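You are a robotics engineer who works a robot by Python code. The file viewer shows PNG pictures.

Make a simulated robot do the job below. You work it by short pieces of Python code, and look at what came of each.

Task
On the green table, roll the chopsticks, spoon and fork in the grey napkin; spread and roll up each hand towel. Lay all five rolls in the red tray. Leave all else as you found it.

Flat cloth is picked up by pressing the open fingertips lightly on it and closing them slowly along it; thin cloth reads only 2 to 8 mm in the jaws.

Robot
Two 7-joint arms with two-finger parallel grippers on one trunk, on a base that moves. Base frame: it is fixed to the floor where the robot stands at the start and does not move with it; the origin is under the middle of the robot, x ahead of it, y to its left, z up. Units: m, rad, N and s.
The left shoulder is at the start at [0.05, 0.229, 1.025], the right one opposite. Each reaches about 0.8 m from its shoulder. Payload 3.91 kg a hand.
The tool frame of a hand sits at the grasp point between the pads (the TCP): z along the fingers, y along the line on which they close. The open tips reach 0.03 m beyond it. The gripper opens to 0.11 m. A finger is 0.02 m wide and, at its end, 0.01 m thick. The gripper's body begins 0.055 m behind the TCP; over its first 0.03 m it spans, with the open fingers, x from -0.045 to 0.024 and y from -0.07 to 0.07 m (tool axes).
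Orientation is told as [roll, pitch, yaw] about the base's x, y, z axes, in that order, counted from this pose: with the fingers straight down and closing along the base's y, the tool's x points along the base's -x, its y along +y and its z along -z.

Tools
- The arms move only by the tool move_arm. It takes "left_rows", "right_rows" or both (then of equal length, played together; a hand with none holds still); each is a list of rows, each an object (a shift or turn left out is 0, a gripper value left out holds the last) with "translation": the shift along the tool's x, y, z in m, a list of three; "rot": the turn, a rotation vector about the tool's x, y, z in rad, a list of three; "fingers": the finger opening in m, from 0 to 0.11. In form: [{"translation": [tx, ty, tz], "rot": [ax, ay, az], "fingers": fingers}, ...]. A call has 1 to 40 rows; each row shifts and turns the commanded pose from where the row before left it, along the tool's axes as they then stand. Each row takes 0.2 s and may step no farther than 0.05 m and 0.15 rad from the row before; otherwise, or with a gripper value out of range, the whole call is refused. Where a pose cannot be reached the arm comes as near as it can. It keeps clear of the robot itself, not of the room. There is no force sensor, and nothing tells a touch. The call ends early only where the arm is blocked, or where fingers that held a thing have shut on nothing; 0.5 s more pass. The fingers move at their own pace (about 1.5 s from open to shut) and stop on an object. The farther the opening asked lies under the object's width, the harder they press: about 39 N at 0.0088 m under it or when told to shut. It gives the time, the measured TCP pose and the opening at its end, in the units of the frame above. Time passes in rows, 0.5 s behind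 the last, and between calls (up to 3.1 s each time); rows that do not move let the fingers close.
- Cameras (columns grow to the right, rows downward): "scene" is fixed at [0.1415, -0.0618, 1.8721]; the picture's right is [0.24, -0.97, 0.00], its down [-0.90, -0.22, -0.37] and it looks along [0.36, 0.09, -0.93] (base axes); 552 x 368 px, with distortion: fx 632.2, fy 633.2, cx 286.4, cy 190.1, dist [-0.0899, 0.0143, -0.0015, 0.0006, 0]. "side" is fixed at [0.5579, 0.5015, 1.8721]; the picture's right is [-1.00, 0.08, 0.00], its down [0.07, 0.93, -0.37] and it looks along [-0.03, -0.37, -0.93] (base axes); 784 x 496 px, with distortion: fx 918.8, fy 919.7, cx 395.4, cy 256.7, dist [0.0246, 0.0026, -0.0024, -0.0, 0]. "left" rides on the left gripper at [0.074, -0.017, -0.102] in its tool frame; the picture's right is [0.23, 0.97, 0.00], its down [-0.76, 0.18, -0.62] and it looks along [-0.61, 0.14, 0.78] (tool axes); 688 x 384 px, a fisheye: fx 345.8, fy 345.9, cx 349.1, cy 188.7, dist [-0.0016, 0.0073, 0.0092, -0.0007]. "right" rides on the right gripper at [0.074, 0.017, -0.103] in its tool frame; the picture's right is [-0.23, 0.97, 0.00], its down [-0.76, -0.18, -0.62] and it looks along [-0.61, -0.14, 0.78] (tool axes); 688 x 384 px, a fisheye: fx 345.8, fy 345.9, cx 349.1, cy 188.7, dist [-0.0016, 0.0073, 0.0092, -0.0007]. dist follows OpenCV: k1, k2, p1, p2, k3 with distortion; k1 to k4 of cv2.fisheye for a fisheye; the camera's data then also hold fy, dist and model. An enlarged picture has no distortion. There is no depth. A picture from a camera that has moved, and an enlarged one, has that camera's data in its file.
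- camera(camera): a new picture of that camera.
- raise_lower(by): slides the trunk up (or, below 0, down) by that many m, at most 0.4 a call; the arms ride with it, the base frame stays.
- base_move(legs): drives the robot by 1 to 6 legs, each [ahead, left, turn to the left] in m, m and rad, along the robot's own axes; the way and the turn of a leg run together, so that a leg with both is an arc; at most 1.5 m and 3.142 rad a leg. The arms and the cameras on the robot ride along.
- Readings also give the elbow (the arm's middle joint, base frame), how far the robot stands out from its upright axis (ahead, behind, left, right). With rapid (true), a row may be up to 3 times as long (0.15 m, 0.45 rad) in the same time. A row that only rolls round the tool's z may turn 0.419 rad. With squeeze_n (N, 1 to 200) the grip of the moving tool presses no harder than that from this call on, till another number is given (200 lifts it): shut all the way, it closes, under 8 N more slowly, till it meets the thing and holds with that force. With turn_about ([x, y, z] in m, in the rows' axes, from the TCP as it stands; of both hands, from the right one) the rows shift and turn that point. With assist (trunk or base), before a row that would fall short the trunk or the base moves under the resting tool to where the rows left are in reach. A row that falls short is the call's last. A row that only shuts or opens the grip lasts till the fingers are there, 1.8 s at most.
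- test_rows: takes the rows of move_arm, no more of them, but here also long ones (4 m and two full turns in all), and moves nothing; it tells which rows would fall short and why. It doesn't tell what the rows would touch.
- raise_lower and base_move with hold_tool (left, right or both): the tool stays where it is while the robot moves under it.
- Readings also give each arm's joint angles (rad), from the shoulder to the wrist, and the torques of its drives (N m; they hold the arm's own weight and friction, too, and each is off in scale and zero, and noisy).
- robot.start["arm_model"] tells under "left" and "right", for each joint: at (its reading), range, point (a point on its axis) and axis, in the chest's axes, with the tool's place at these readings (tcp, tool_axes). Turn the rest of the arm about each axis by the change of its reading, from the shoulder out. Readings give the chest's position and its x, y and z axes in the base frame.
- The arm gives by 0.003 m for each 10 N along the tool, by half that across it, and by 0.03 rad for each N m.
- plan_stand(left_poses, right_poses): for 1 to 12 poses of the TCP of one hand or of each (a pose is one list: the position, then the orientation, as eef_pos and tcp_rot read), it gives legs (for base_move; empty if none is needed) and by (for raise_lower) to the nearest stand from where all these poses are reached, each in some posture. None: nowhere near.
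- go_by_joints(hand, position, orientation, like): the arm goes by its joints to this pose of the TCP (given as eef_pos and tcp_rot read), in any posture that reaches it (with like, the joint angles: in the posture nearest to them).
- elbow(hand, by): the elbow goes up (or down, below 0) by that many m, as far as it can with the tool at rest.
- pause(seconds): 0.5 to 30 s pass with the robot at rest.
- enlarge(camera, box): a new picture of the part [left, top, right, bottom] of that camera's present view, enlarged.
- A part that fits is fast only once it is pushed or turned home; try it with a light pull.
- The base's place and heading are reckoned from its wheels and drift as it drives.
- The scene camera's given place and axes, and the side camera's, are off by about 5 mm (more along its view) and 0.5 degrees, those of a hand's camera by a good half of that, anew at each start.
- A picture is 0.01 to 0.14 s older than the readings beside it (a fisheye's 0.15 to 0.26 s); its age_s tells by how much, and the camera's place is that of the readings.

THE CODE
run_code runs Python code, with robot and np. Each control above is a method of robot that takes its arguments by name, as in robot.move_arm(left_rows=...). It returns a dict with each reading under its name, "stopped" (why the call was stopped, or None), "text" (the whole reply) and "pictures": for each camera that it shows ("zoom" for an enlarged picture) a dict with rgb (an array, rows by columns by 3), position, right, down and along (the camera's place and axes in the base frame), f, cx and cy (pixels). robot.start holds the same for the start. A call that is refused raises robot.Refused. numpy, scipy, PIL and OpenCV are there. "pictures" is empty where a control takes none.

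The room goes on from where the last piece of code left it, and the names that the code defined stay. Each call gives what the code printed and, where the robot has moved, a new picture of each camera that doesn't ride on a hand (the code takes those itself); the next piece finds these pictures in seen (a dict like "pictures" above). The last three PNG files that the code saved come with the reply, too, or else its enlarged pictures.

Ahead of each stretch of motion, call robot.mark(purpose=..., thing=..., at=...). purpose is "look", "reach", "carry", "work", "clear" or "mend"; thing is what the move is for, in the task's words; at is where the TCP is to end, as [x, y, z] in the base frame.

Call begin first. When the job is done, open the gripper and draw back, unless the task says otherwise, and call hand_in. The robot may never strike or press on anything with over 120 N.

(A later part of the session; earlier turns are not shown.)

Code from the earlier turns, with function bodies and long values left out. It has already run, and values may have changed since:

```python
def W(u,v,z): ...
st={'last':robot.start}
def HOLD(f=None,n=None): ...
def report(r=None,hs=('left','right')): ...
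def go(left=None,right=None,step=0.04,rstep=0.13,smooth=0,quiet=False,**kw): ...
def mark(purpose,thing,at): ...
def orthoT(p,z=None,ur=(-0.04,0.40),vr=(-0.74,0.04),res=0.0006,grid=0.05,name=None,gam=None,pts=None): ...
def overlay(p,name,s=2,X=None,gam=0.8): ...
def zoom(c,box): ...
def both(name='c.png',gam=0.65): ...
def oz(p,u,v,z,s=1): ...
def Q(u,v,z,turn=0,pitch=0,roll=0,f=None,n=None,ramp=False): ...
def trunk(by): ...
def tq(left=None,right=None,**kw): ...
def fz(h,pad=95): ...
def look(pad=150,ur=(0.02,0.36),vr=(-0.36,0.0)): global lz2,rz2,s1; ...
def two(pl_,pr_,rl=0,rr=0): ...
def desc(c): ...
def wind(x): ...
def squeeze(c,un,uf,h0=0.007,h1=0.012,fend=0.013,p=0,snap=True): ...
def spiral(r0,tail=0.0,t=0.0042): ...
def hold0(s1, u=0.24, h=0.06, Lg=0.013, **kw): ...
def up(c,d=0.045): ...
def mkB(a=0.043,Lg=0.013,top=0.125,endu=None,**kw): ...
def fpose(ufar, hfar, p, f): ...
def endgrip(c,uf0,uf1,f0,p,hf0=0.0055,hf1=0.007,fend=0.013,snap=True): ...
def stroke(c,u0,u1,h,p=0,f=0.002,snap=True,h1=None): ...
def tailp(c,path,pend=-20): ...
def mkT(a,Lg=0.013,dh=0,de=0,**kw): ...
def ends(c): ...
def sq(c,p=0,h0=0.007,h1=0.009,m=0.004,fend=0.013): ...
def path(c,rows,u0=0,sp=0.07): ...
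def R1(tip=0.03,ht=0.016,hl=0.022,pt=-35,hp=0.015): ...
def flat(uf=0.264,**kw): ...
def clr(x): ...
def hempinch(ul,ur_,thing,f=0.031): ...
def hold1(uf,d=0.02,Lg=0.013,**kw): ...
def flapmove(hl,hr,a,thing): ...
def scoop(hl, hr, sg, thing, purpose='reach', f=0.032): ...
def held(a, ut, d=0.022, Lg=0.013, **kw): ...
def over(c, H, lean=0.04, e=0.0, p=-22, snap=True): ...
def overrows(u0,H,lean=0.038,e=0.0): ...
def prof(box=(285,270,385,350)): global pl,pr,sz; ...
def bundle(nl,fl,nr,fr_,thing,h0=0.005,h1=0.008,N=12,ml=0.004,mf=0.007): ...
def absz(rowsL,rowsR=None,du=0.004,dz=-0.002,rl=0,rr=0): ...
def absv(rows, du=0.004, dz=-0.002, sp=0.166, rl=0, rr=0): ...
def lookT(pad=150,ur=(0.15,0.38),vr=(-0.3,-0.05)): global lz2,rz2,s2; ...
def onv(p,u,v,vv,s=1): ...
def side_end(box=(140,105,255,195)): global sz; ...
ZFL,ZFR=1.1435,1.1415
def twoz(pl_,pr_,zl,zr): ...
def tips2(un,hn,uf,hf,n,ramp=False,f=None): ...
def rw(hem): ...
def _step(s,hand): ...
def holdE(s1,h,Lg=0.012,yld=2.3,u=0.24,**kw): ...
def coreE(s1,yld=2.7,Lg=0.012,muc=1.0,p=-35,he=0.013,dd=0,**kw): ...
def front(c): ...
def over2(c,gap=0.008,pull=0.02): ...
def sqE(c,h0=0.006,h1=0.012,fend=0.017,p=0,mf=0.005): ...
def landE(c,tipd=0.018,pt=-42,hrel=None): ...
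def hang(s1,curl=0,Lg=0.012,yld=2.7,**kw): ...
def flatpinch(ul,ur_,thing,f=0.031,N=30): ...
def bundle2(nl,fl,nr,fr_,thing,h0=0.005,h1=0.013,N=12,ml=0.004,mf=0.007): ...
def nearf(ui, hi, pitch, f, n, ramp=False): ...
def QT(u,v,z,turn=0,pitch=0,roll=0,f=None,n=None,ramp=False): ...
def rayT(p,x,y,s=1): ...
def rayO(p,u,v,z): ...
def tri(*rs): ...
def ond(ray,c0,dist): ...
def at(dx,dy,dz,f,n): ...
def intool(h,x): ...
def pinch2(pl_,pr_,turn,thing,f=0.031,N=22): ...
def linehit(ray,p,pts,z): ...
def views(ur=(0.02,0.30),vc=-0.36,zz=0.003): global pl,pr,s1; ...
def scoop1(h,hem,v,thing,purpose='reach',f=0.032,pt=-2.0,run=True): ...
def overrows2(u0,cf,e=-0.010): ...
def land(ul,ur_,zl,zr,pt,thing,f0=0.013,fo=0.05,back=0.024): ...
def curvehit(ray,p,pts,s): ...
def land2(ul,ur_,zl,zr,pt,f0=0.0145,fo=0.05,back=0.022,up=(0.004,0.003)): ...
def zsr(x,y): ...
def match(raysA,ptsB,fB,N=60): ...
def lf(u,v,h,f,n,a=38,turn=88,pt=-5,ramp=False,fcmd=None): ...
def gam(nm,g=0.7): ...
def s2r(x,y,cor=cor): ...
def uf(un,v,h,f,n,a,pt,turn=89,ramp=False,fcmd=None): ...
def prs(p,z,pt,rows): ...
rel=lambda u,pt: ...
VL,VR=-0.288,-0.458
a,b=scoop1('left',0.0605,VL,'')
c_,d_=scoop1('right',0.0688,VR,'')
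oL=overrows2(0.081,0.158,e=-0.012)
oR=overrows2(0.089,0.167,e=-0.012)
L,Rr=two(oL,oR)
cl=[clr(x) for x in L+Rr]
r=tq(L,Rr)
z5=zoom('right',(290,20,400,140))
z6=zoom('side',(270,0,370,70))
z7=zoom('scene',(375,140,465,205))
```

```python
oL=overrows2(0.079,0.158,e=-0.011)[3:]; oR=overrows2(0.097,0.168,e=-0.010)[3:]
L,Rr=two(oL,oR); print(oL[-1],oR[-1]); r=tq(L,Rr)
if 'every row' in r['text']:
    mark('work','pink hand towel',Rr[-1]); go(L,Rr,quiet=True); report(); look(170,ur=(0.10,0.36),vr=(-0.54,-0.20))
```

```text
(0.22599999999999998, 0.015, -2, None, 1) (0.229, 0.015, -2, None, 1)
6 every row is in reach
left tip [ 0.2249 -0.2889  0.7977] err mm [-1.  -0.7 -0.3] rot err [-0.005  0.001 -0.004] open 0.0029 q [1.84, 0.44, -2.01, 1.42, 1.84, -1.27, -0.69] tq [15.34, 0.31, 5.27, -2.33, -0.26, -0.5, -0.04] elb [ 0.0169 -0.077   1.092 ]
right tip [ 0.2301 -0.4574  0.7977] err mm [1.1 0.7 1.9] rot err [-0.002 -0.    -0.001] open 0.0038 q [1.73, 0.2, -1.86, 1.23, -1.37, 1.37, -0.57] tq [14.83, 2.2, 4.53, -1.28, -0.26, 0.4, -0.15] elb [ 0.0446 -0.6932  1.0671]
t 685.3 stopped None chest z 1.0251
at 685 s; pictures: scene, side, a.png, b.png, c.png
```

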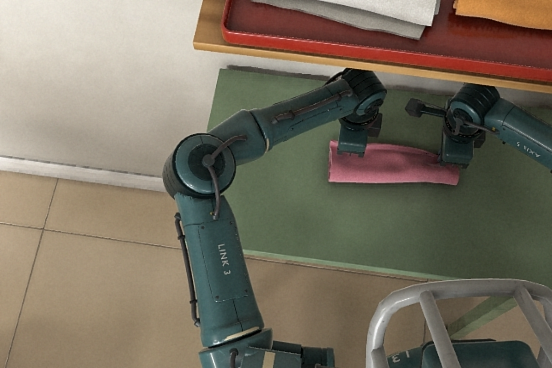

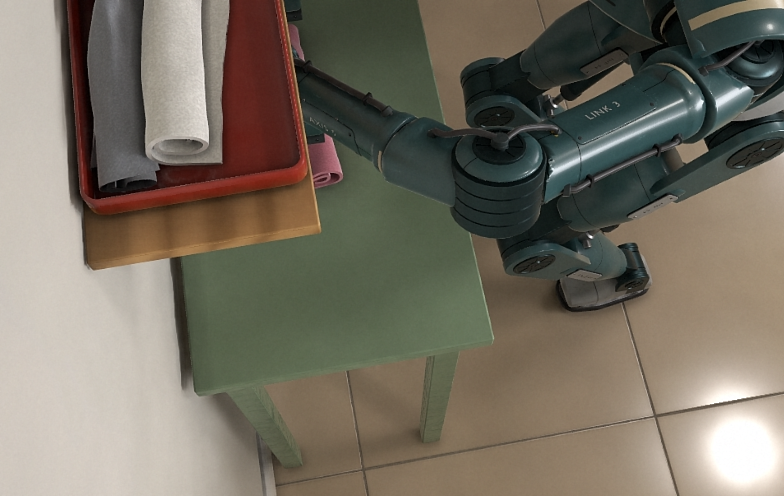

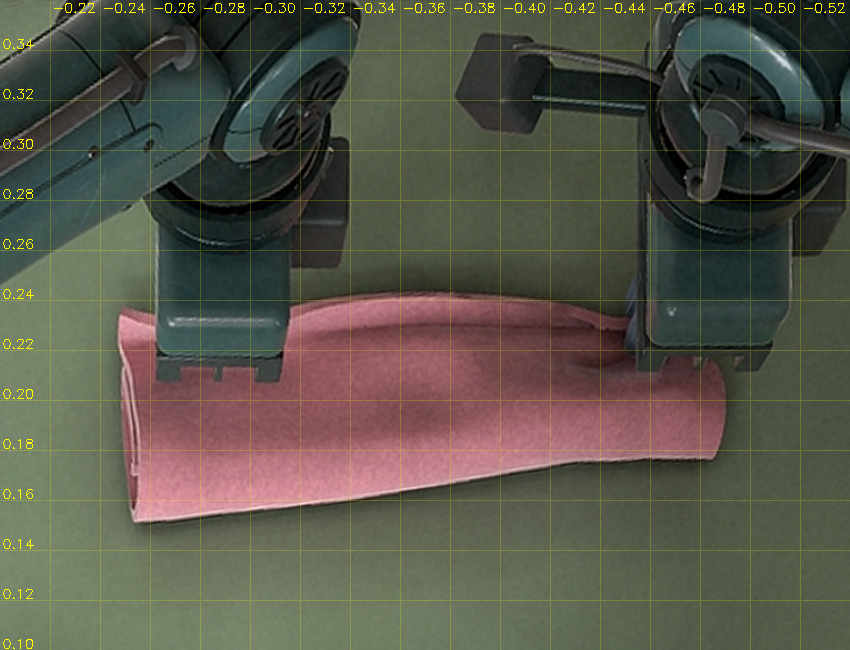

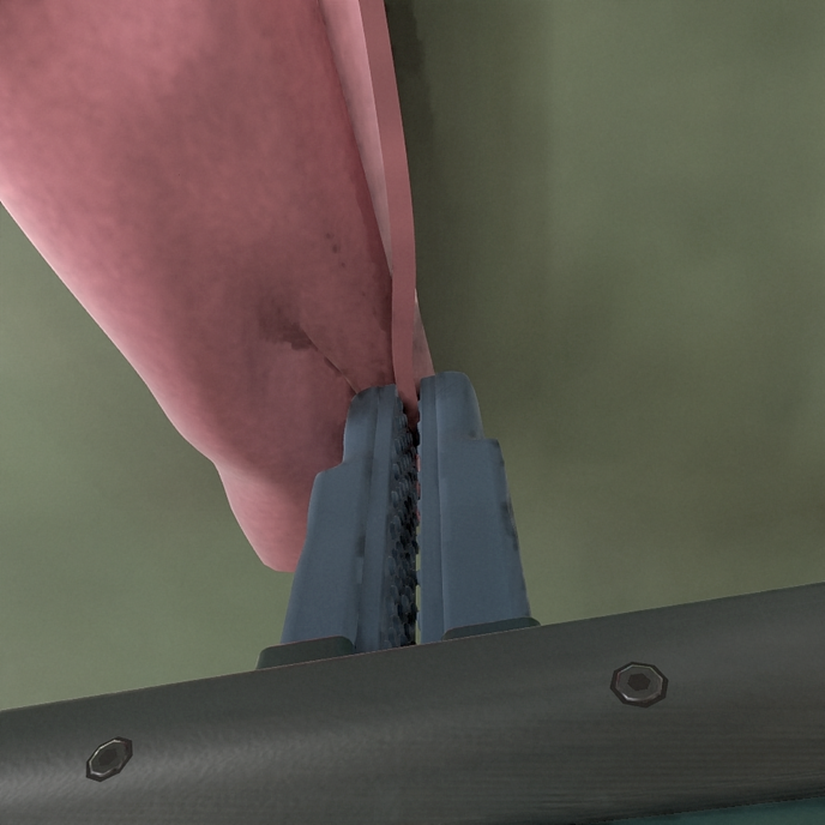

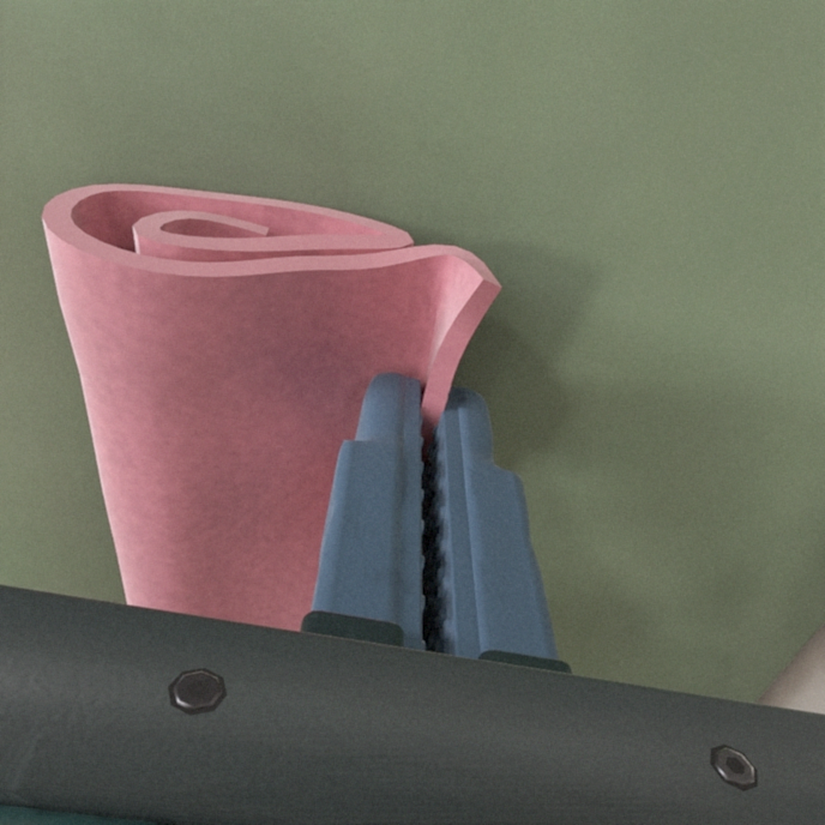

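```python
pl_=[(0.247,0.014,-2,None,2),(0.251,0.013,-2,0.014,2),(0.271,0.012,-5,0.016,2),(0.288,0.012,-10,0.018,1),(0.284,0.04,-11,0.03,1),(0.213,0.053,-6,0.05,2)]
pr_=[(0.231,0.016,-2,0.014,2),(0.245,0.0145,-3,0.016,2),(0.268,0.0115,-5,0.016,2),(0.288,0.011,-10,0.018,1),(0.286,0.04,-11,0.03,1),(0.221,0.053,-6,0.05,2)]
L,Rr=two(pl_,pr_); cl=[clr(x) for x in L+Rr]; r=tq(L,Rr)
if 'every row' in r['text'] and min(cl)>0.008:
    mark('clear','pink hand towel',L[-1]); go(L,Rr,quiet=True,squeeze_n=200); report()
    views(ur=(0.12,0.36),vc=-0.37,zz=0.008)
```

```text
10 every row is in reach
left tip [ 0.2123 -0.2877  0.8362] err mm [-0.9  0.3  0.2] rot err [ 0.001 -0.007 -0.004] open 0.0503 q [1.94, 0.5, -2.01, 1.57, 1.81, -1.27, -0.6] tq [14.7, -1.08, 5.87, -2.17, -0.07, -0.06, -0.07] elb [ 0.0013 -0.0604  1.12  ]
right tip [ 0.2217 -0.4581  0.8357] err mm [0.6 0.  1.9] rot err [-0.005 -0.005 -0.001] open 0.0502 q [1.81, 0.25, -1.83, 1.36, -1.4, 1.38, -0.49] tq [14.72, 0.95, 5.85, -1.2, -0.04, 0.03, -0.27] elb [ 0.0369 -0.7088  1.093 ]
t 687.9 stopped None chest z 1.0255
at 688 s; pictures: scene, side, b.png, a.png, c.png
```

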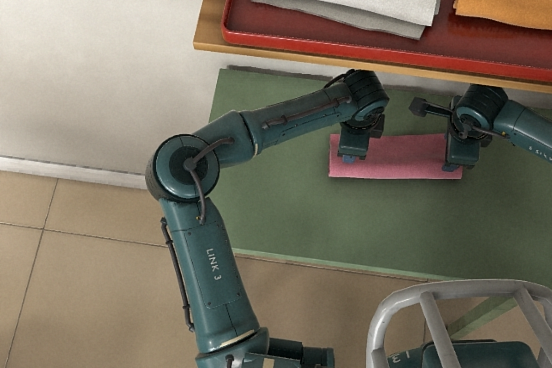

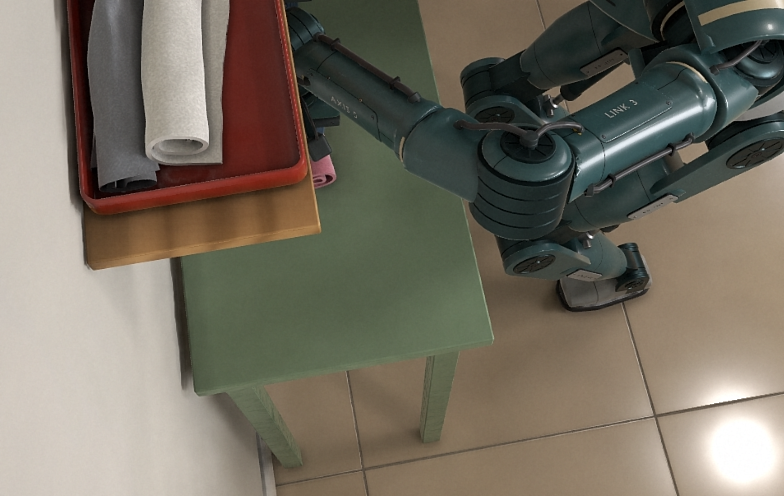

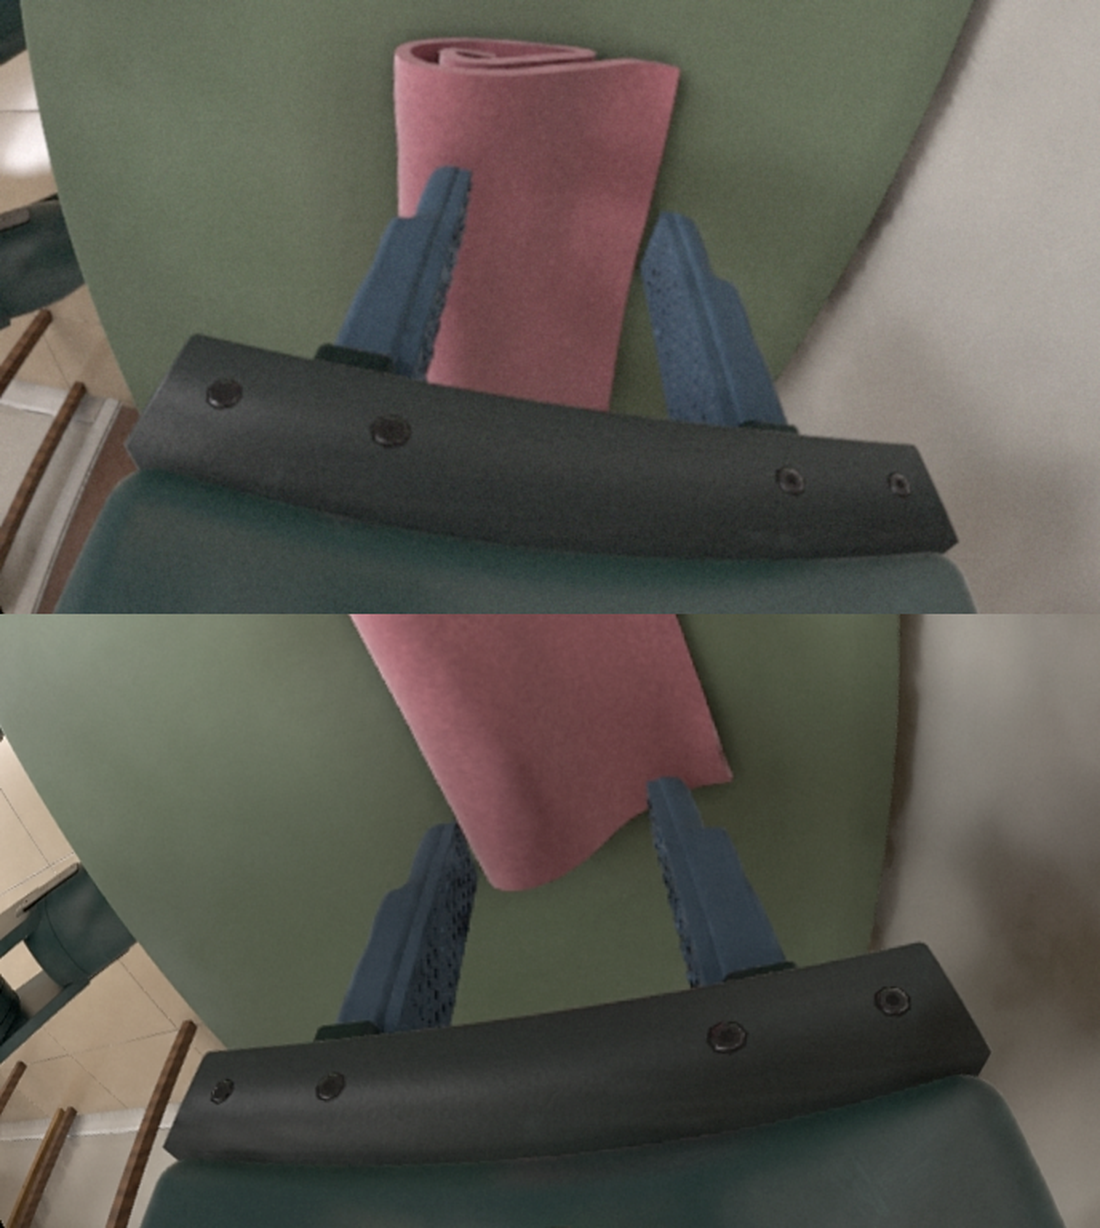

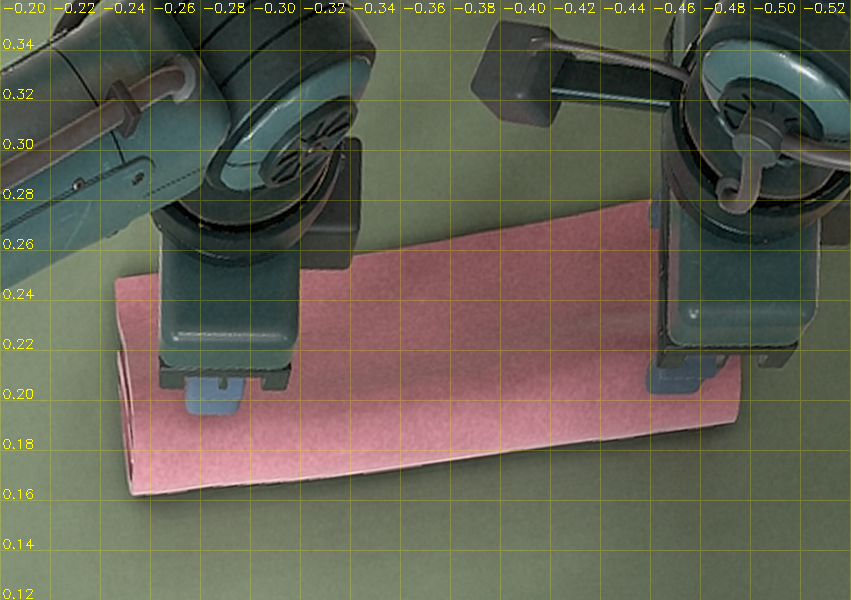

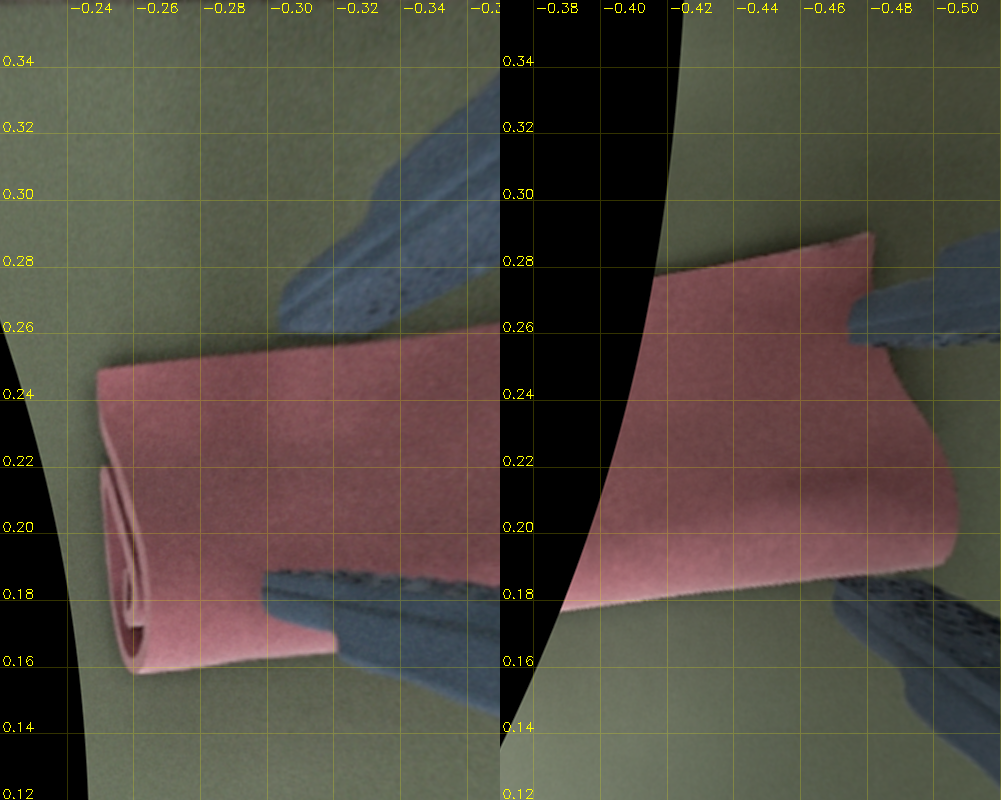

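```python
VL,VR=-0.290,-0.459
fl0=0.074; cl0=0.157+fl0/2
aL=[(cl0,0.028,0,fl0,1),(cl0,0.0016,0,fl0,2),(cl0+0.012,0.0016,0,fl0,2),(0.2035,0.0062,0,0.066,1,True),(0.198,0.0066,0,0.050,2,True),(0.198,0.0134,0,0.023,4,True)]
c=(0.186-0.004+0.233+0.007)/2; f=0.233+0.007-0.186+0.004
aR=[(c,0.032,0,f,1),(c,0.018,0,f,2),(c,0.005,0,f,2),(c,0.0053,0,f-0.004,1,True),(c,0.006,0,f-0.013,2,True),(c,0.013,0,0.023,4,True)]
L,Rr=two(aL,aR); r=tq(L,Rr)
if 'every row' in r['text']:
    mark('reach','pink hand towel',L[-1]); go(L,Rr,quiet=True,squeeze_n=200)
    L,Rr=two([(0.198,0.0144,0,0.0,1)],[(c,0.014,0,0.0,1)]); go(L,Rr,squeeze_n=12)
    look(150,ur=(0.12,0.36),vr=(-0.54,-0.19))
```

```text
12 every row is in reach
left tip [ 0.1973 -0.2905  0.7974] err mm [-0.8 -0.3  0. ] rot err [-0.005 -0.004 -0.002] open 0.0177 q [1.86, 0.48, -2.02, 1.52, 1.85, -1.27, -0.63] tq [15.0, -0.34, 5.85, -2.07, -0.11, -0.09, -0.02] elb [ 0.0118 -0.0665  1.0981]
right tip [ 0.2119 -0.4594  0.7964] err mm [ 0.8 -0.4  1.6] rot err [ 0.    -0.004  0.001] open 0.0188 q [1.74, 0.23, -1.86, 1.3, -1.35, 1.37, -0.54] tq [15.94, 1.55, 5.62, -0.45, -0.11, -0.06, -0.24] elb [ 0.0425 -0.7022  1.07  ]
t 691.8 stopped None chest z 1.0252
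at 692 s; pictures: scene, side, a.png, b.png, c.png
```

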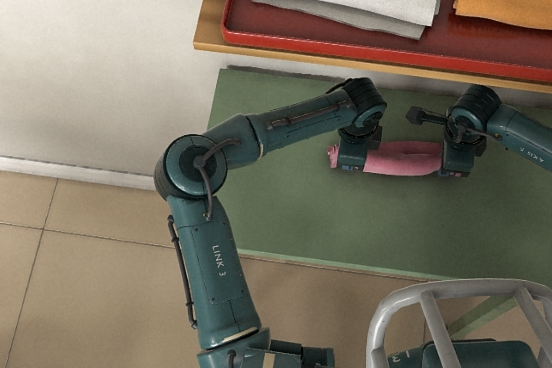

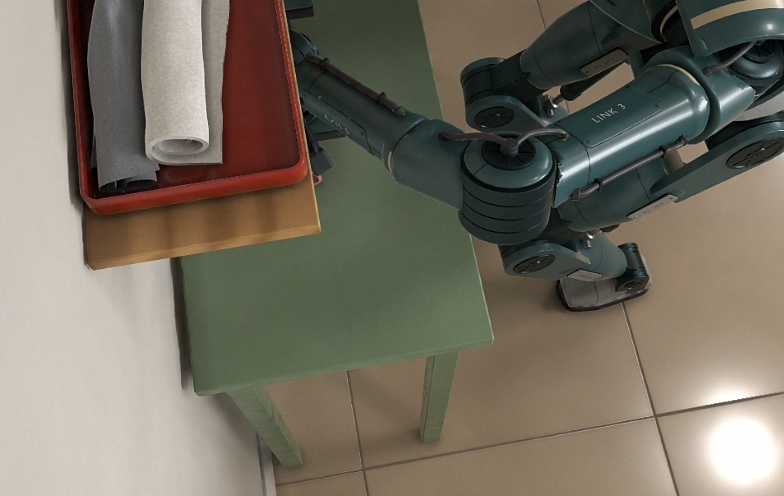

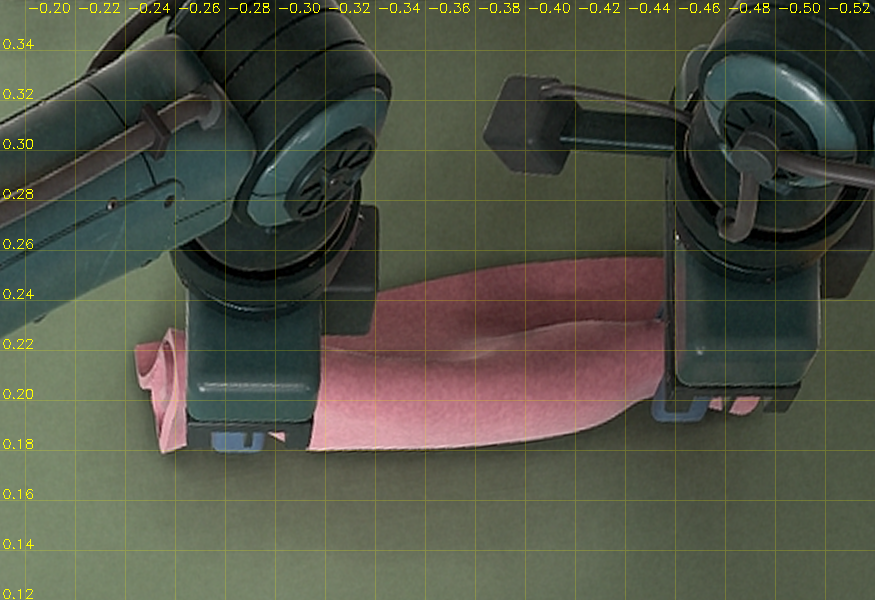

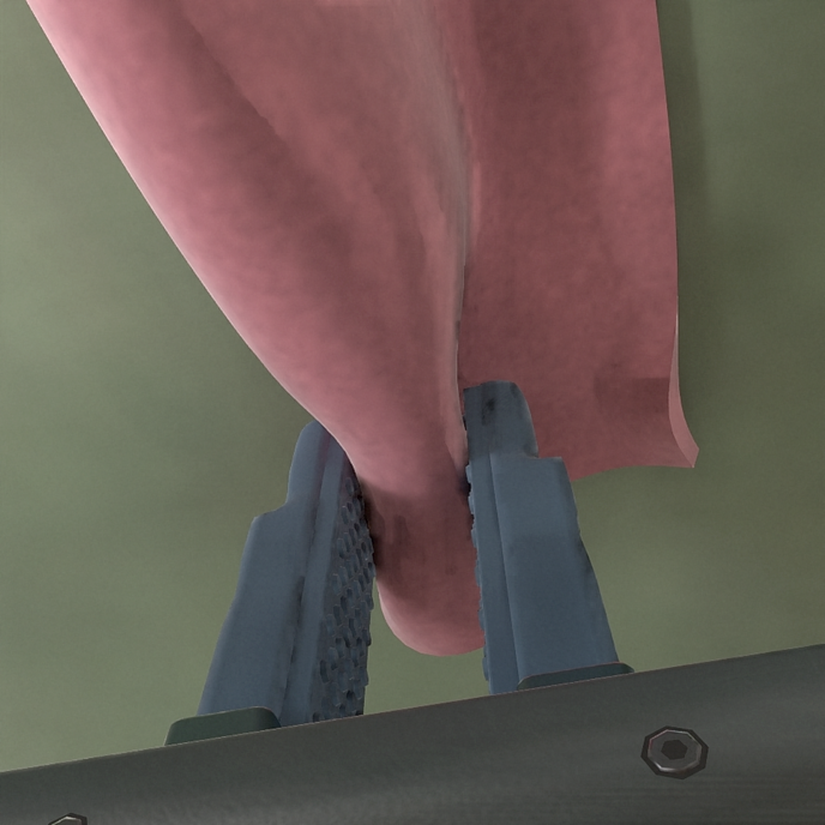

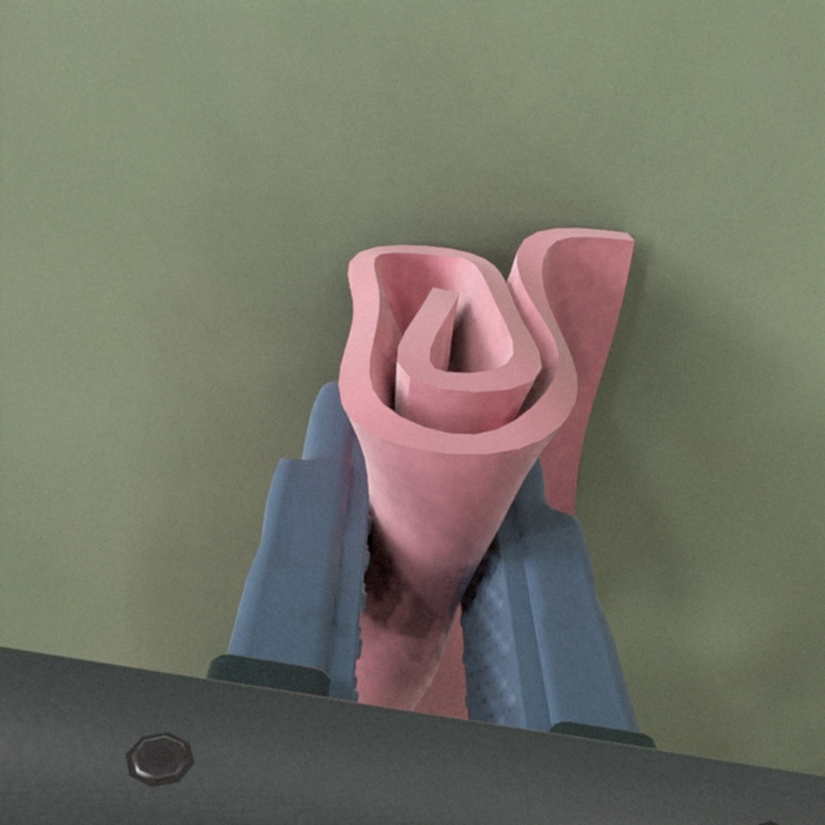

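```python
sz=zoom('side',(60,0,330,230)); overlay(sz,'a.png',1.2)
rows=[(0.188,-0.288,0.82,-3,None,1),(0.152,-0.274,0.865,-10,None,2),(0.098,-0.245,0.945,-14,None,3)]
L,Rr=absv(rows,du=0.006,sp=0.169)
Rr[0]=Q(0.200,-0.457,0.818,0,-3,0,None,1)
cl=[clr(x) for x in L+Rr]; print(cl); r=tq(L,Rr)
if 'every row' in r['text'] and min(cl)>0.008:
    mark('carry','pink hand towel roll',W(0.25,-0.166,1.18)); go(L,Rr,quiet=True); report()
    if min(st['last']['left_opening'],st['last']['right_opening'])>0.008:
        trunk(0.17); report()
    pl,pr=both('b.png',0.8)
```

```text
[0.036, 0.037, 0.096, 0.037, 0.033, 0.09]
6 every row is in reach
left tip [ 0.0967 -0.2452  0.9445] err mm [-1.2 -0.1 -0.5] rot err [-0.002  0.003 -0.001] open 0.0177 q [2.29, 0.84, -1.93, 2.1, 1.85, -1.42, -0.39] tq [10.0, -2.94, 5.53, -3.13, -0.2, -0.08, -0.09] elb [-0.0911  0.0239  1.1661]
right tip [ 0.1041 -0.4138  0.9438] err mm [0.  0.2 0.8] rot err [ 0.002 -0.001 -0.001] open 0.0163 q [2.1, 0.26, -1.71, 1.78, -1.32, 1.45, -0.07] tq [11.56, 2.16, 5.26, -2.62, -0.35, -0.03, -0.24] elb [ 0.0036 -0.7106  1.177 ]
t 693.5 stopped None chest z 1.0255
left tip [ 0.0971 -0.245   1.1138] err mm [0. 0. 0.] rot err [0. 0. 0.] open 0.0177 q [2.3, 0.83, -1.95, 2.1, 1.85, -1.41, -0.39] tq [10.72, -2.45, 5.78, -3.27, -0.21, -0.06, -0.07] elb [-0.0933  0.0231  1.3379]
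right tip [ 0.1047 -0.4142  1.1133] err mm [0. 0. 0.] rot err [0. 0. 0.] open 0.0163 q [2.1, 0.26, -1.71, 1.78, -1.31, 1.45, -0.07] tq [12.46, 2.97, 5.54, -2.58, -0.24, 0.04, -0.23] elb [ 0.0038 -0.7107  1.3461]
t 696.2 stopped None chest z 1.194
at 696 s; pictures: scene, side, a.png, b.png
```

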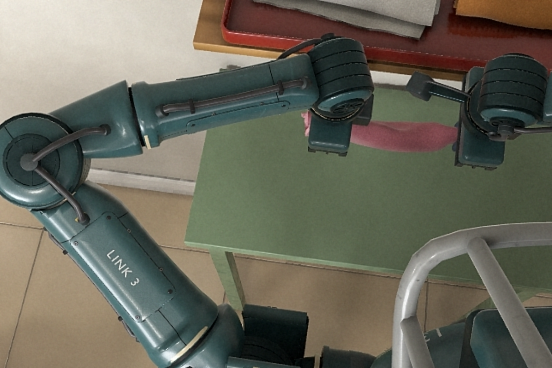

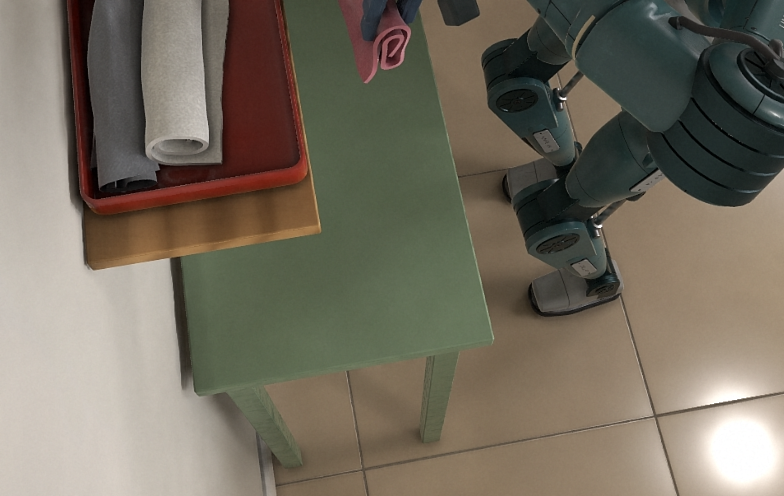

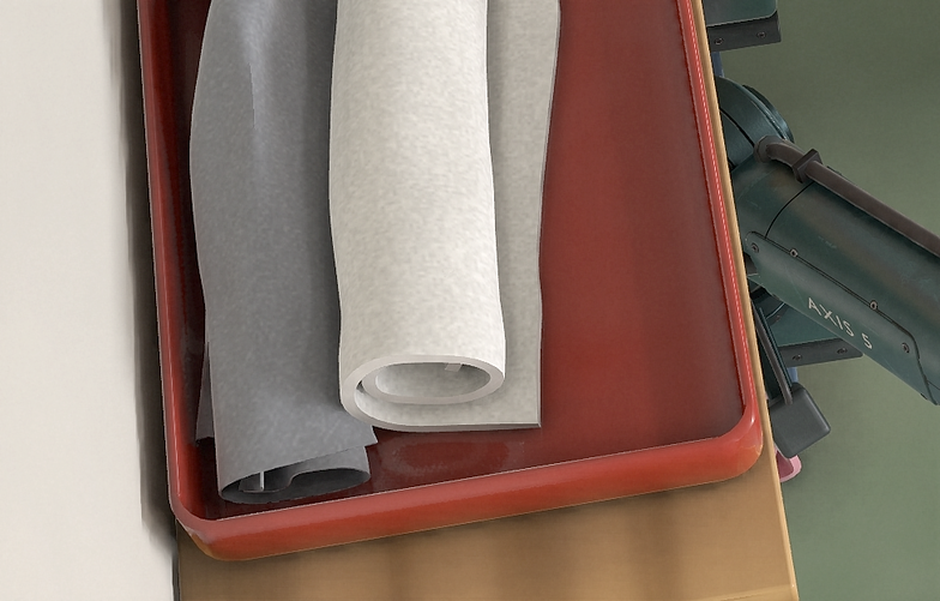

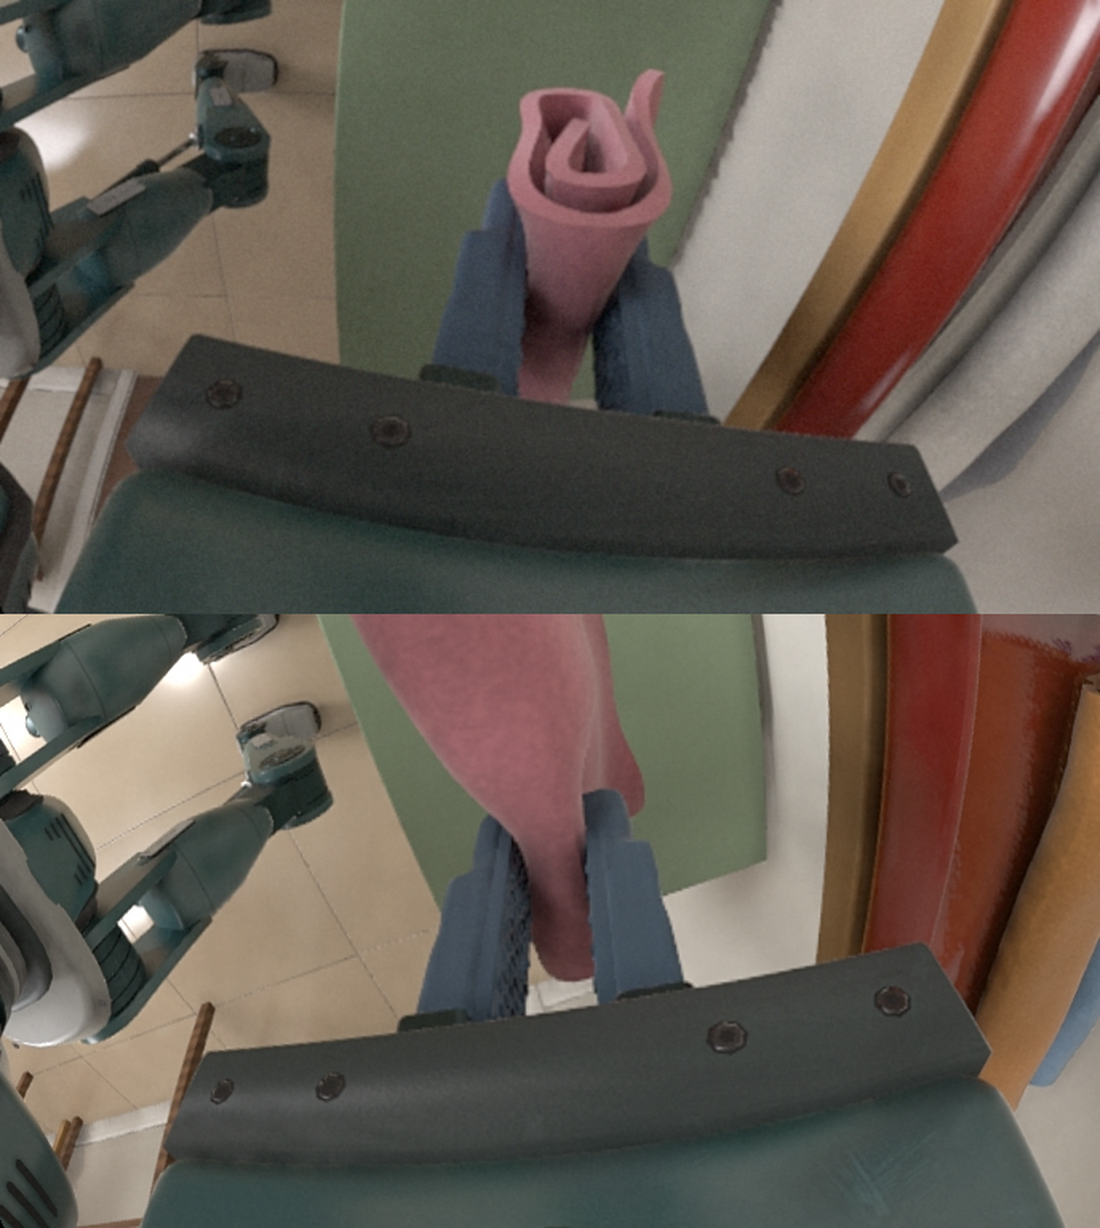

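```python
zf=ZFL+0.0015
print('white hem',[oz(sz,x,y,zf+0.003,1.2).tolist() for x,y in [(541,427),(540,250),(560,10)]])
print('white front',[oz(sz,x,y,zf+0.015,1.2).tolist() for x,y in [(505,375),(493,170),(487,10)]])
print('rim inner top',[oz(sz,x,y,1.169,1.2).tolist() for x,y in [(745,400),(720,220),(692,40)]],'outer',[oz(sz,x,y,1.167,1.2).tolist() for x,y in [(757,400),(702,40)]])
print('left rim',[oz(sz,x,y,1.169,1.2).tolist() for x,y in [(540,466),(700,440)]])
VL,VR=-0.166,-0.335
for pt in (-6,-12):
    rows=[(0.10,-0.205,1.17,-13,None,2),(0.125,-0.175,1.212,-13,None,2),(0.16,VL,1.195,pt-3,None,2),(0.21,VL,1.186,pt,None,2),(0.255,VL,1.162,pt,None,2)]
    L,Rr=absv(rows,du=0.006,sp=0.169); r=tq(L,Rr)
```

```text
white hem [[0.2592, -0.1082, 1.148], [0.2526, -0.1746, 1.148], [0.2356, -0.2703, 1.148]]
white front [[0.2673, -0.1224, 1.16], [0.2636, -0.2005, 1.16], [0.2594, -0.2654, 1.16]]
rim inner top [[0.1919, -0.0952, 1.169], [0.191, -0.1624, 1.169], [0.1911, -0.2342, 1.169]] outer [[0.1882, -0.0956, 1.167], [0.1878, -0.2351, 1.167]]
left rim [[0.2585, -0.0831, 1.169], [0.2078, -0.0835, 1.169]]
10 right hand would fall short: row 10 (row 10: joint 2 at its end (1 is at the shoulder); short by 0.016 m and 0.0 rad; the last pose is in reach with the trunk moved by 0.05 m; with assist the robot looks for a place from which the rows are in reach)
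10 every row is in reach
at 696 s; pictures: scene, side
```

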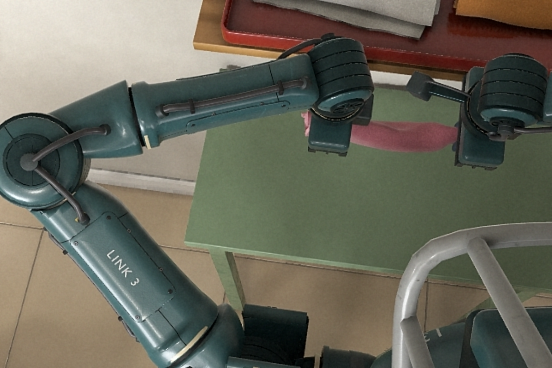

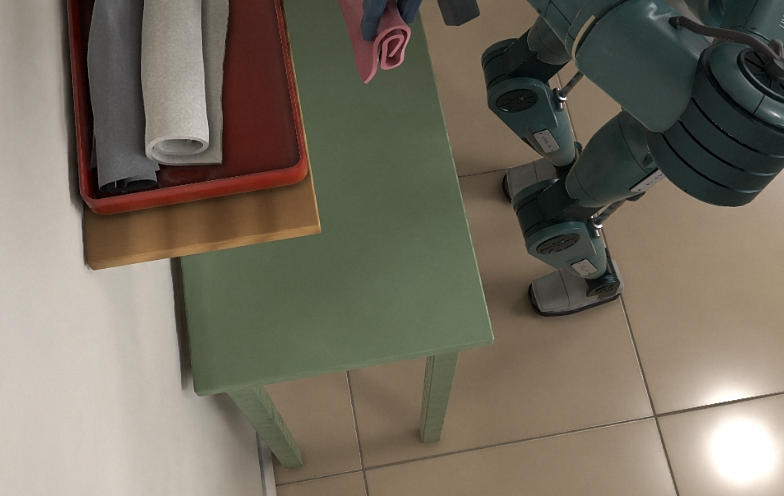

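```python
VL,VR=-0.432,-0.601
rows=[(0.10,-0.305,1.165,-14,None,2),(0.112,-0.385,1.208,-15,None,2),(0.135,-0.428,1.206,-14,None,2)]
rest=[(0.165,VL,1.188,-9,None,1),(0.212,VL,1.185,-4,None,2),(0.224,VL,1.162,-3,None,2),(0.25,VL,1.159,-15,None,2)]
L,Rr=absv(rows+rest,du=0.007,sp=0.169); r=tq(L,Rr)
L,Rr=absv(rows,du=0.007,sp=0.169); r=tq(L,Rr)
if 'every row' in r['text']:
    mark('carry','pink hand towel roll',W(0.24,VL,1.19)); go(L,Rr,quiet=True); report()
    pl,pr=both('b.png',0.8)
    a=orthoT(pr,1.168,(0.14,0.36),(-0.70,-0.45),0.0003,0.02,name='a.png',gam=0.8); b=orthoT(pl,1.168,(0.14,0.36),(-0.56,-0.31),0.0003,0.02,name='c.png',gam=0.8)
```

```text
13 every row is in reach
6 every row is in reach
left tip [ 0.135  -0.4271  1.2062] err mm [0.  1.  0.2] rot err [-0.002  0.     0.001] open 0.0177 q [2.31, 0.2, -1.78, 1.5, 2.06, -1.52, -0.34] tq [12.98, 2.47, 5.09, -3.57, -0.38, 0.11, 0.01] elb [-0.0323 -0.1495  1.399 ]
right tip [ 0.1417 -0.5959  1.2057] err mm [-0.4  1.3  1.7] rot err [-0.007 -0.005  0.003] open 0.0163 q [2.2, 0.73, -1.65, 1.77, -1.26, 1.69, -0.53] tq [11.36, -1.63, 5.2, -2.59, -0.39, -0.05, -0.2] elb [-0.0623 -0.8429  1.338 ]
t 698.0 stopped None chest z 1.1947
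at 698 s; pictures: scene, side, b.png, a.png, c.png
```

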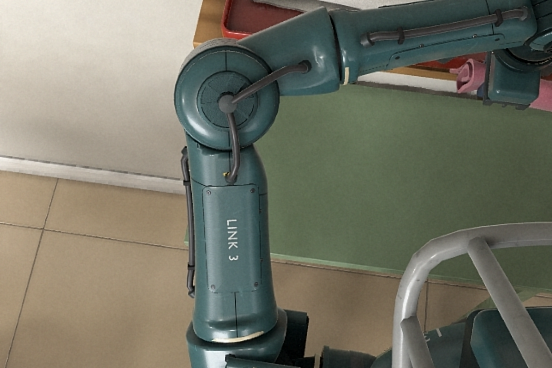

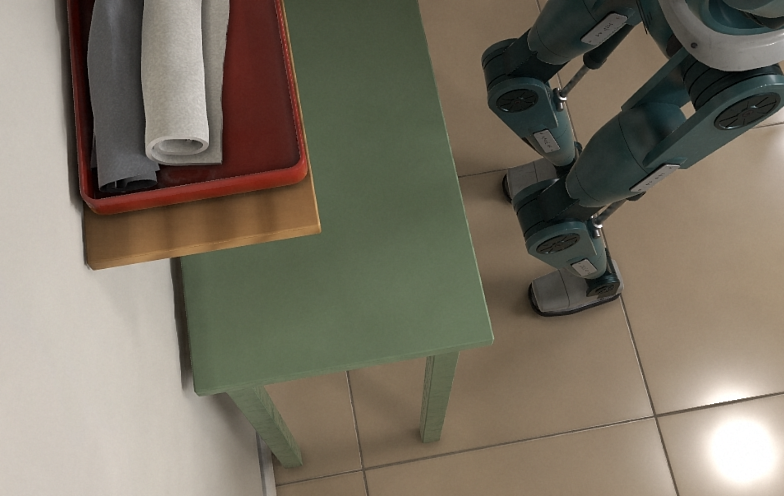

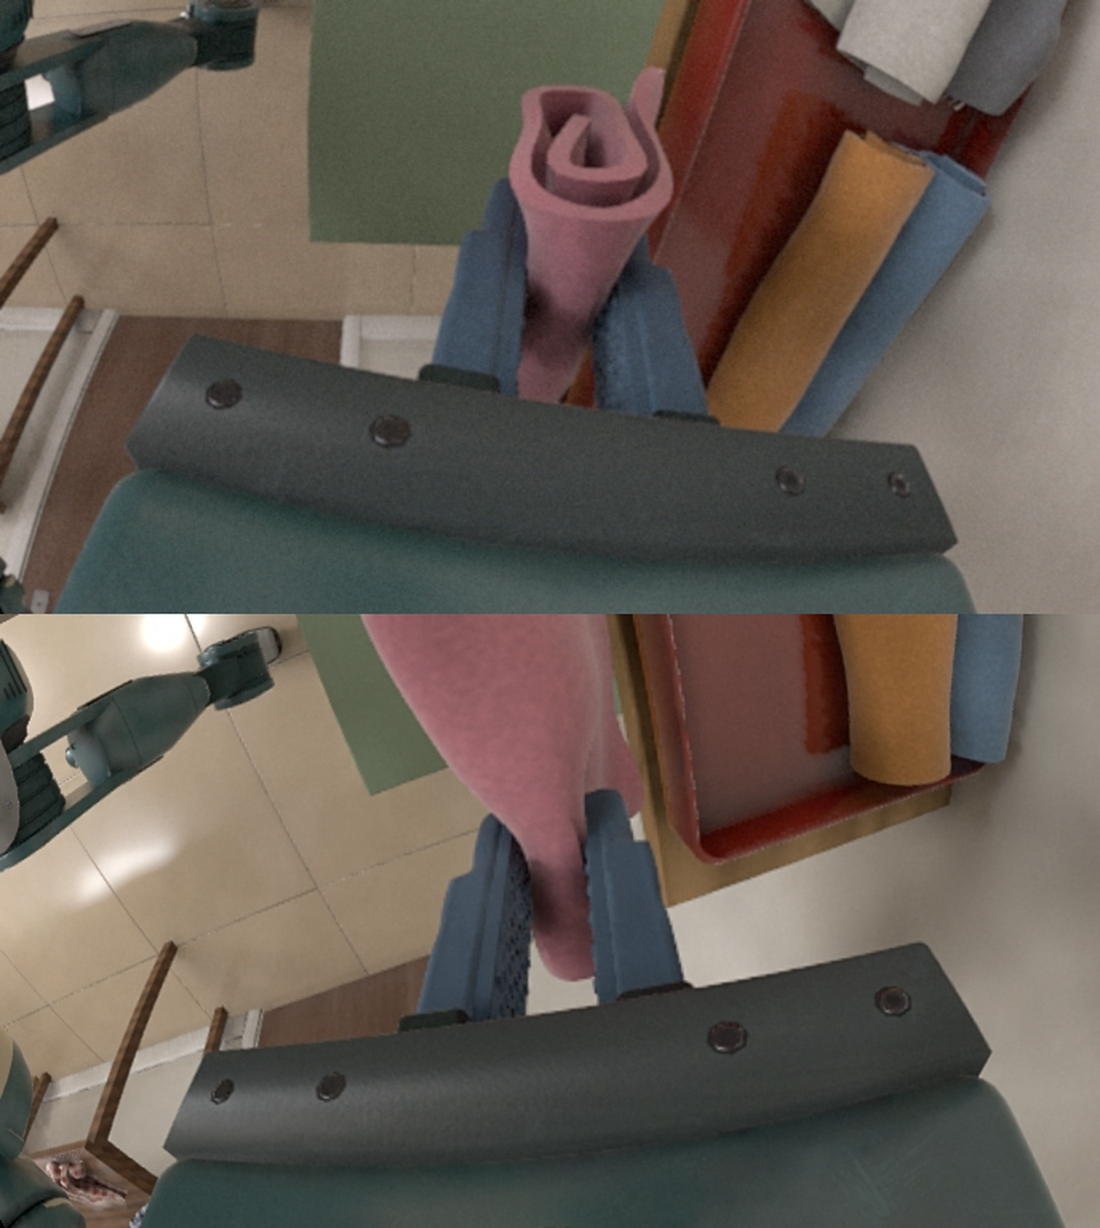

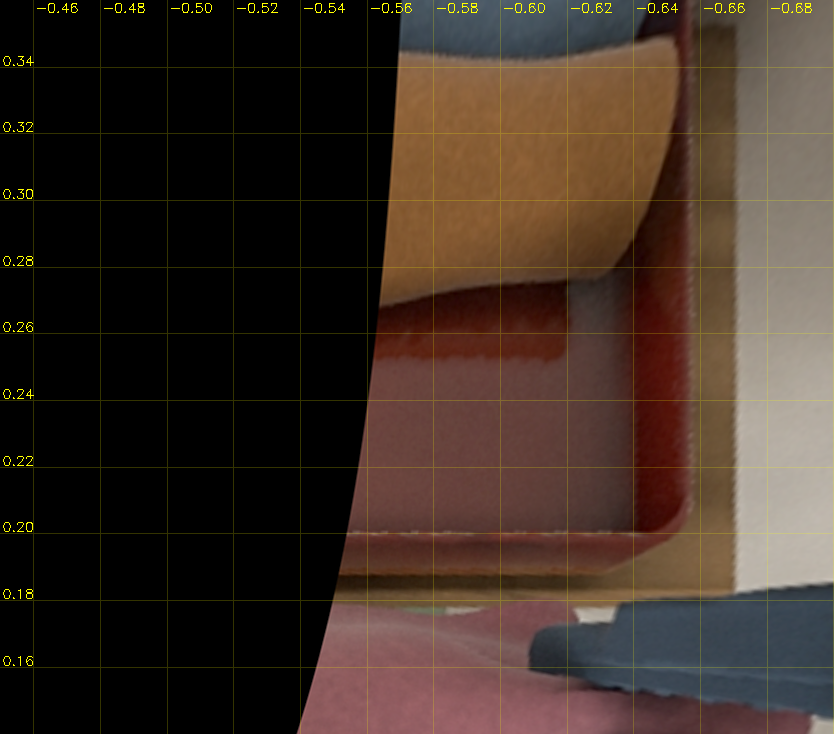

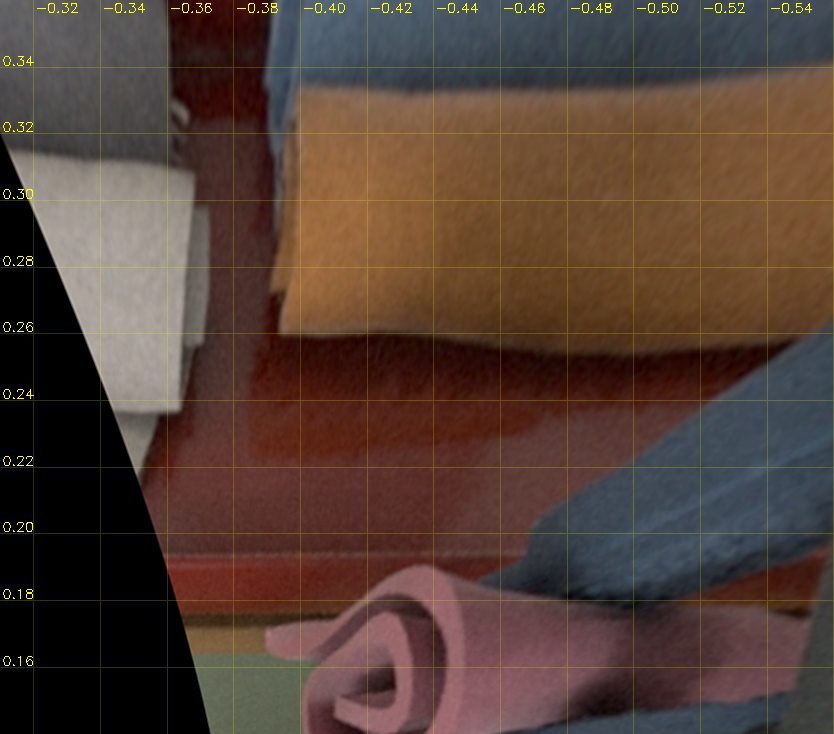

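```python
pl_=[(0.165,1.188,-9,None,1),(0.213,1.184,-3,None,2),(0.225,1.163,-2,None,2),(0.246,1.160,-14,None,2)]
pr_=[(0.171,1.189,-9,None,1),(0.219,1.185,-3,None,2),(0.232,1.164,-2,None,2),(0.257,1.161,-14,None,2)]
L,Rr=absz(pl_,pr_,dz=-0.002); r=tq(L,Rr)
if 'every row' in r['text']:
    mark('carry','pink hand towel roll',L[-1]); go(L,Rr,quiet=True); report()
    rz2=fz('right',170); lz2=fz('left',170); overlay(rz2,'b.png',1.2); overlay(lz2,'c.png',1.2)
```

```text
7 every row is in reach
left tip [ 0.2452 -0.432   1.1618] err mm [-0.8  0.1  1.8] rot err [-0.002 -0.002  0.001] open 0.0133 q [2.12, 0.05, -1.88, 1.08, 1.98, -1.47, -0.61] tq [14.25, 2.43, 4.05, -3.55, -0.42, -0.01, -0.08] elb [ 0.0053 -0.1974  1.3519]
right tip [ 0.2562 -0.6002  1.1618] err mm [-0.7  1.   2.8] rot err [-0.005  0.001  0.001] open 0.0161 q [2.05, 0.55, -1.75, 1.35, -1.37, 1.57, -0.79] tq [14.45, -0.03, 5.16, -1.88, -0.37, -0.01, -0.3] elb [-0.0158 -0.797   1.3179]
t 700.1 stopped None chest z 1.1943
at 700 s; pictures: scene, side, b.png, c.png
```

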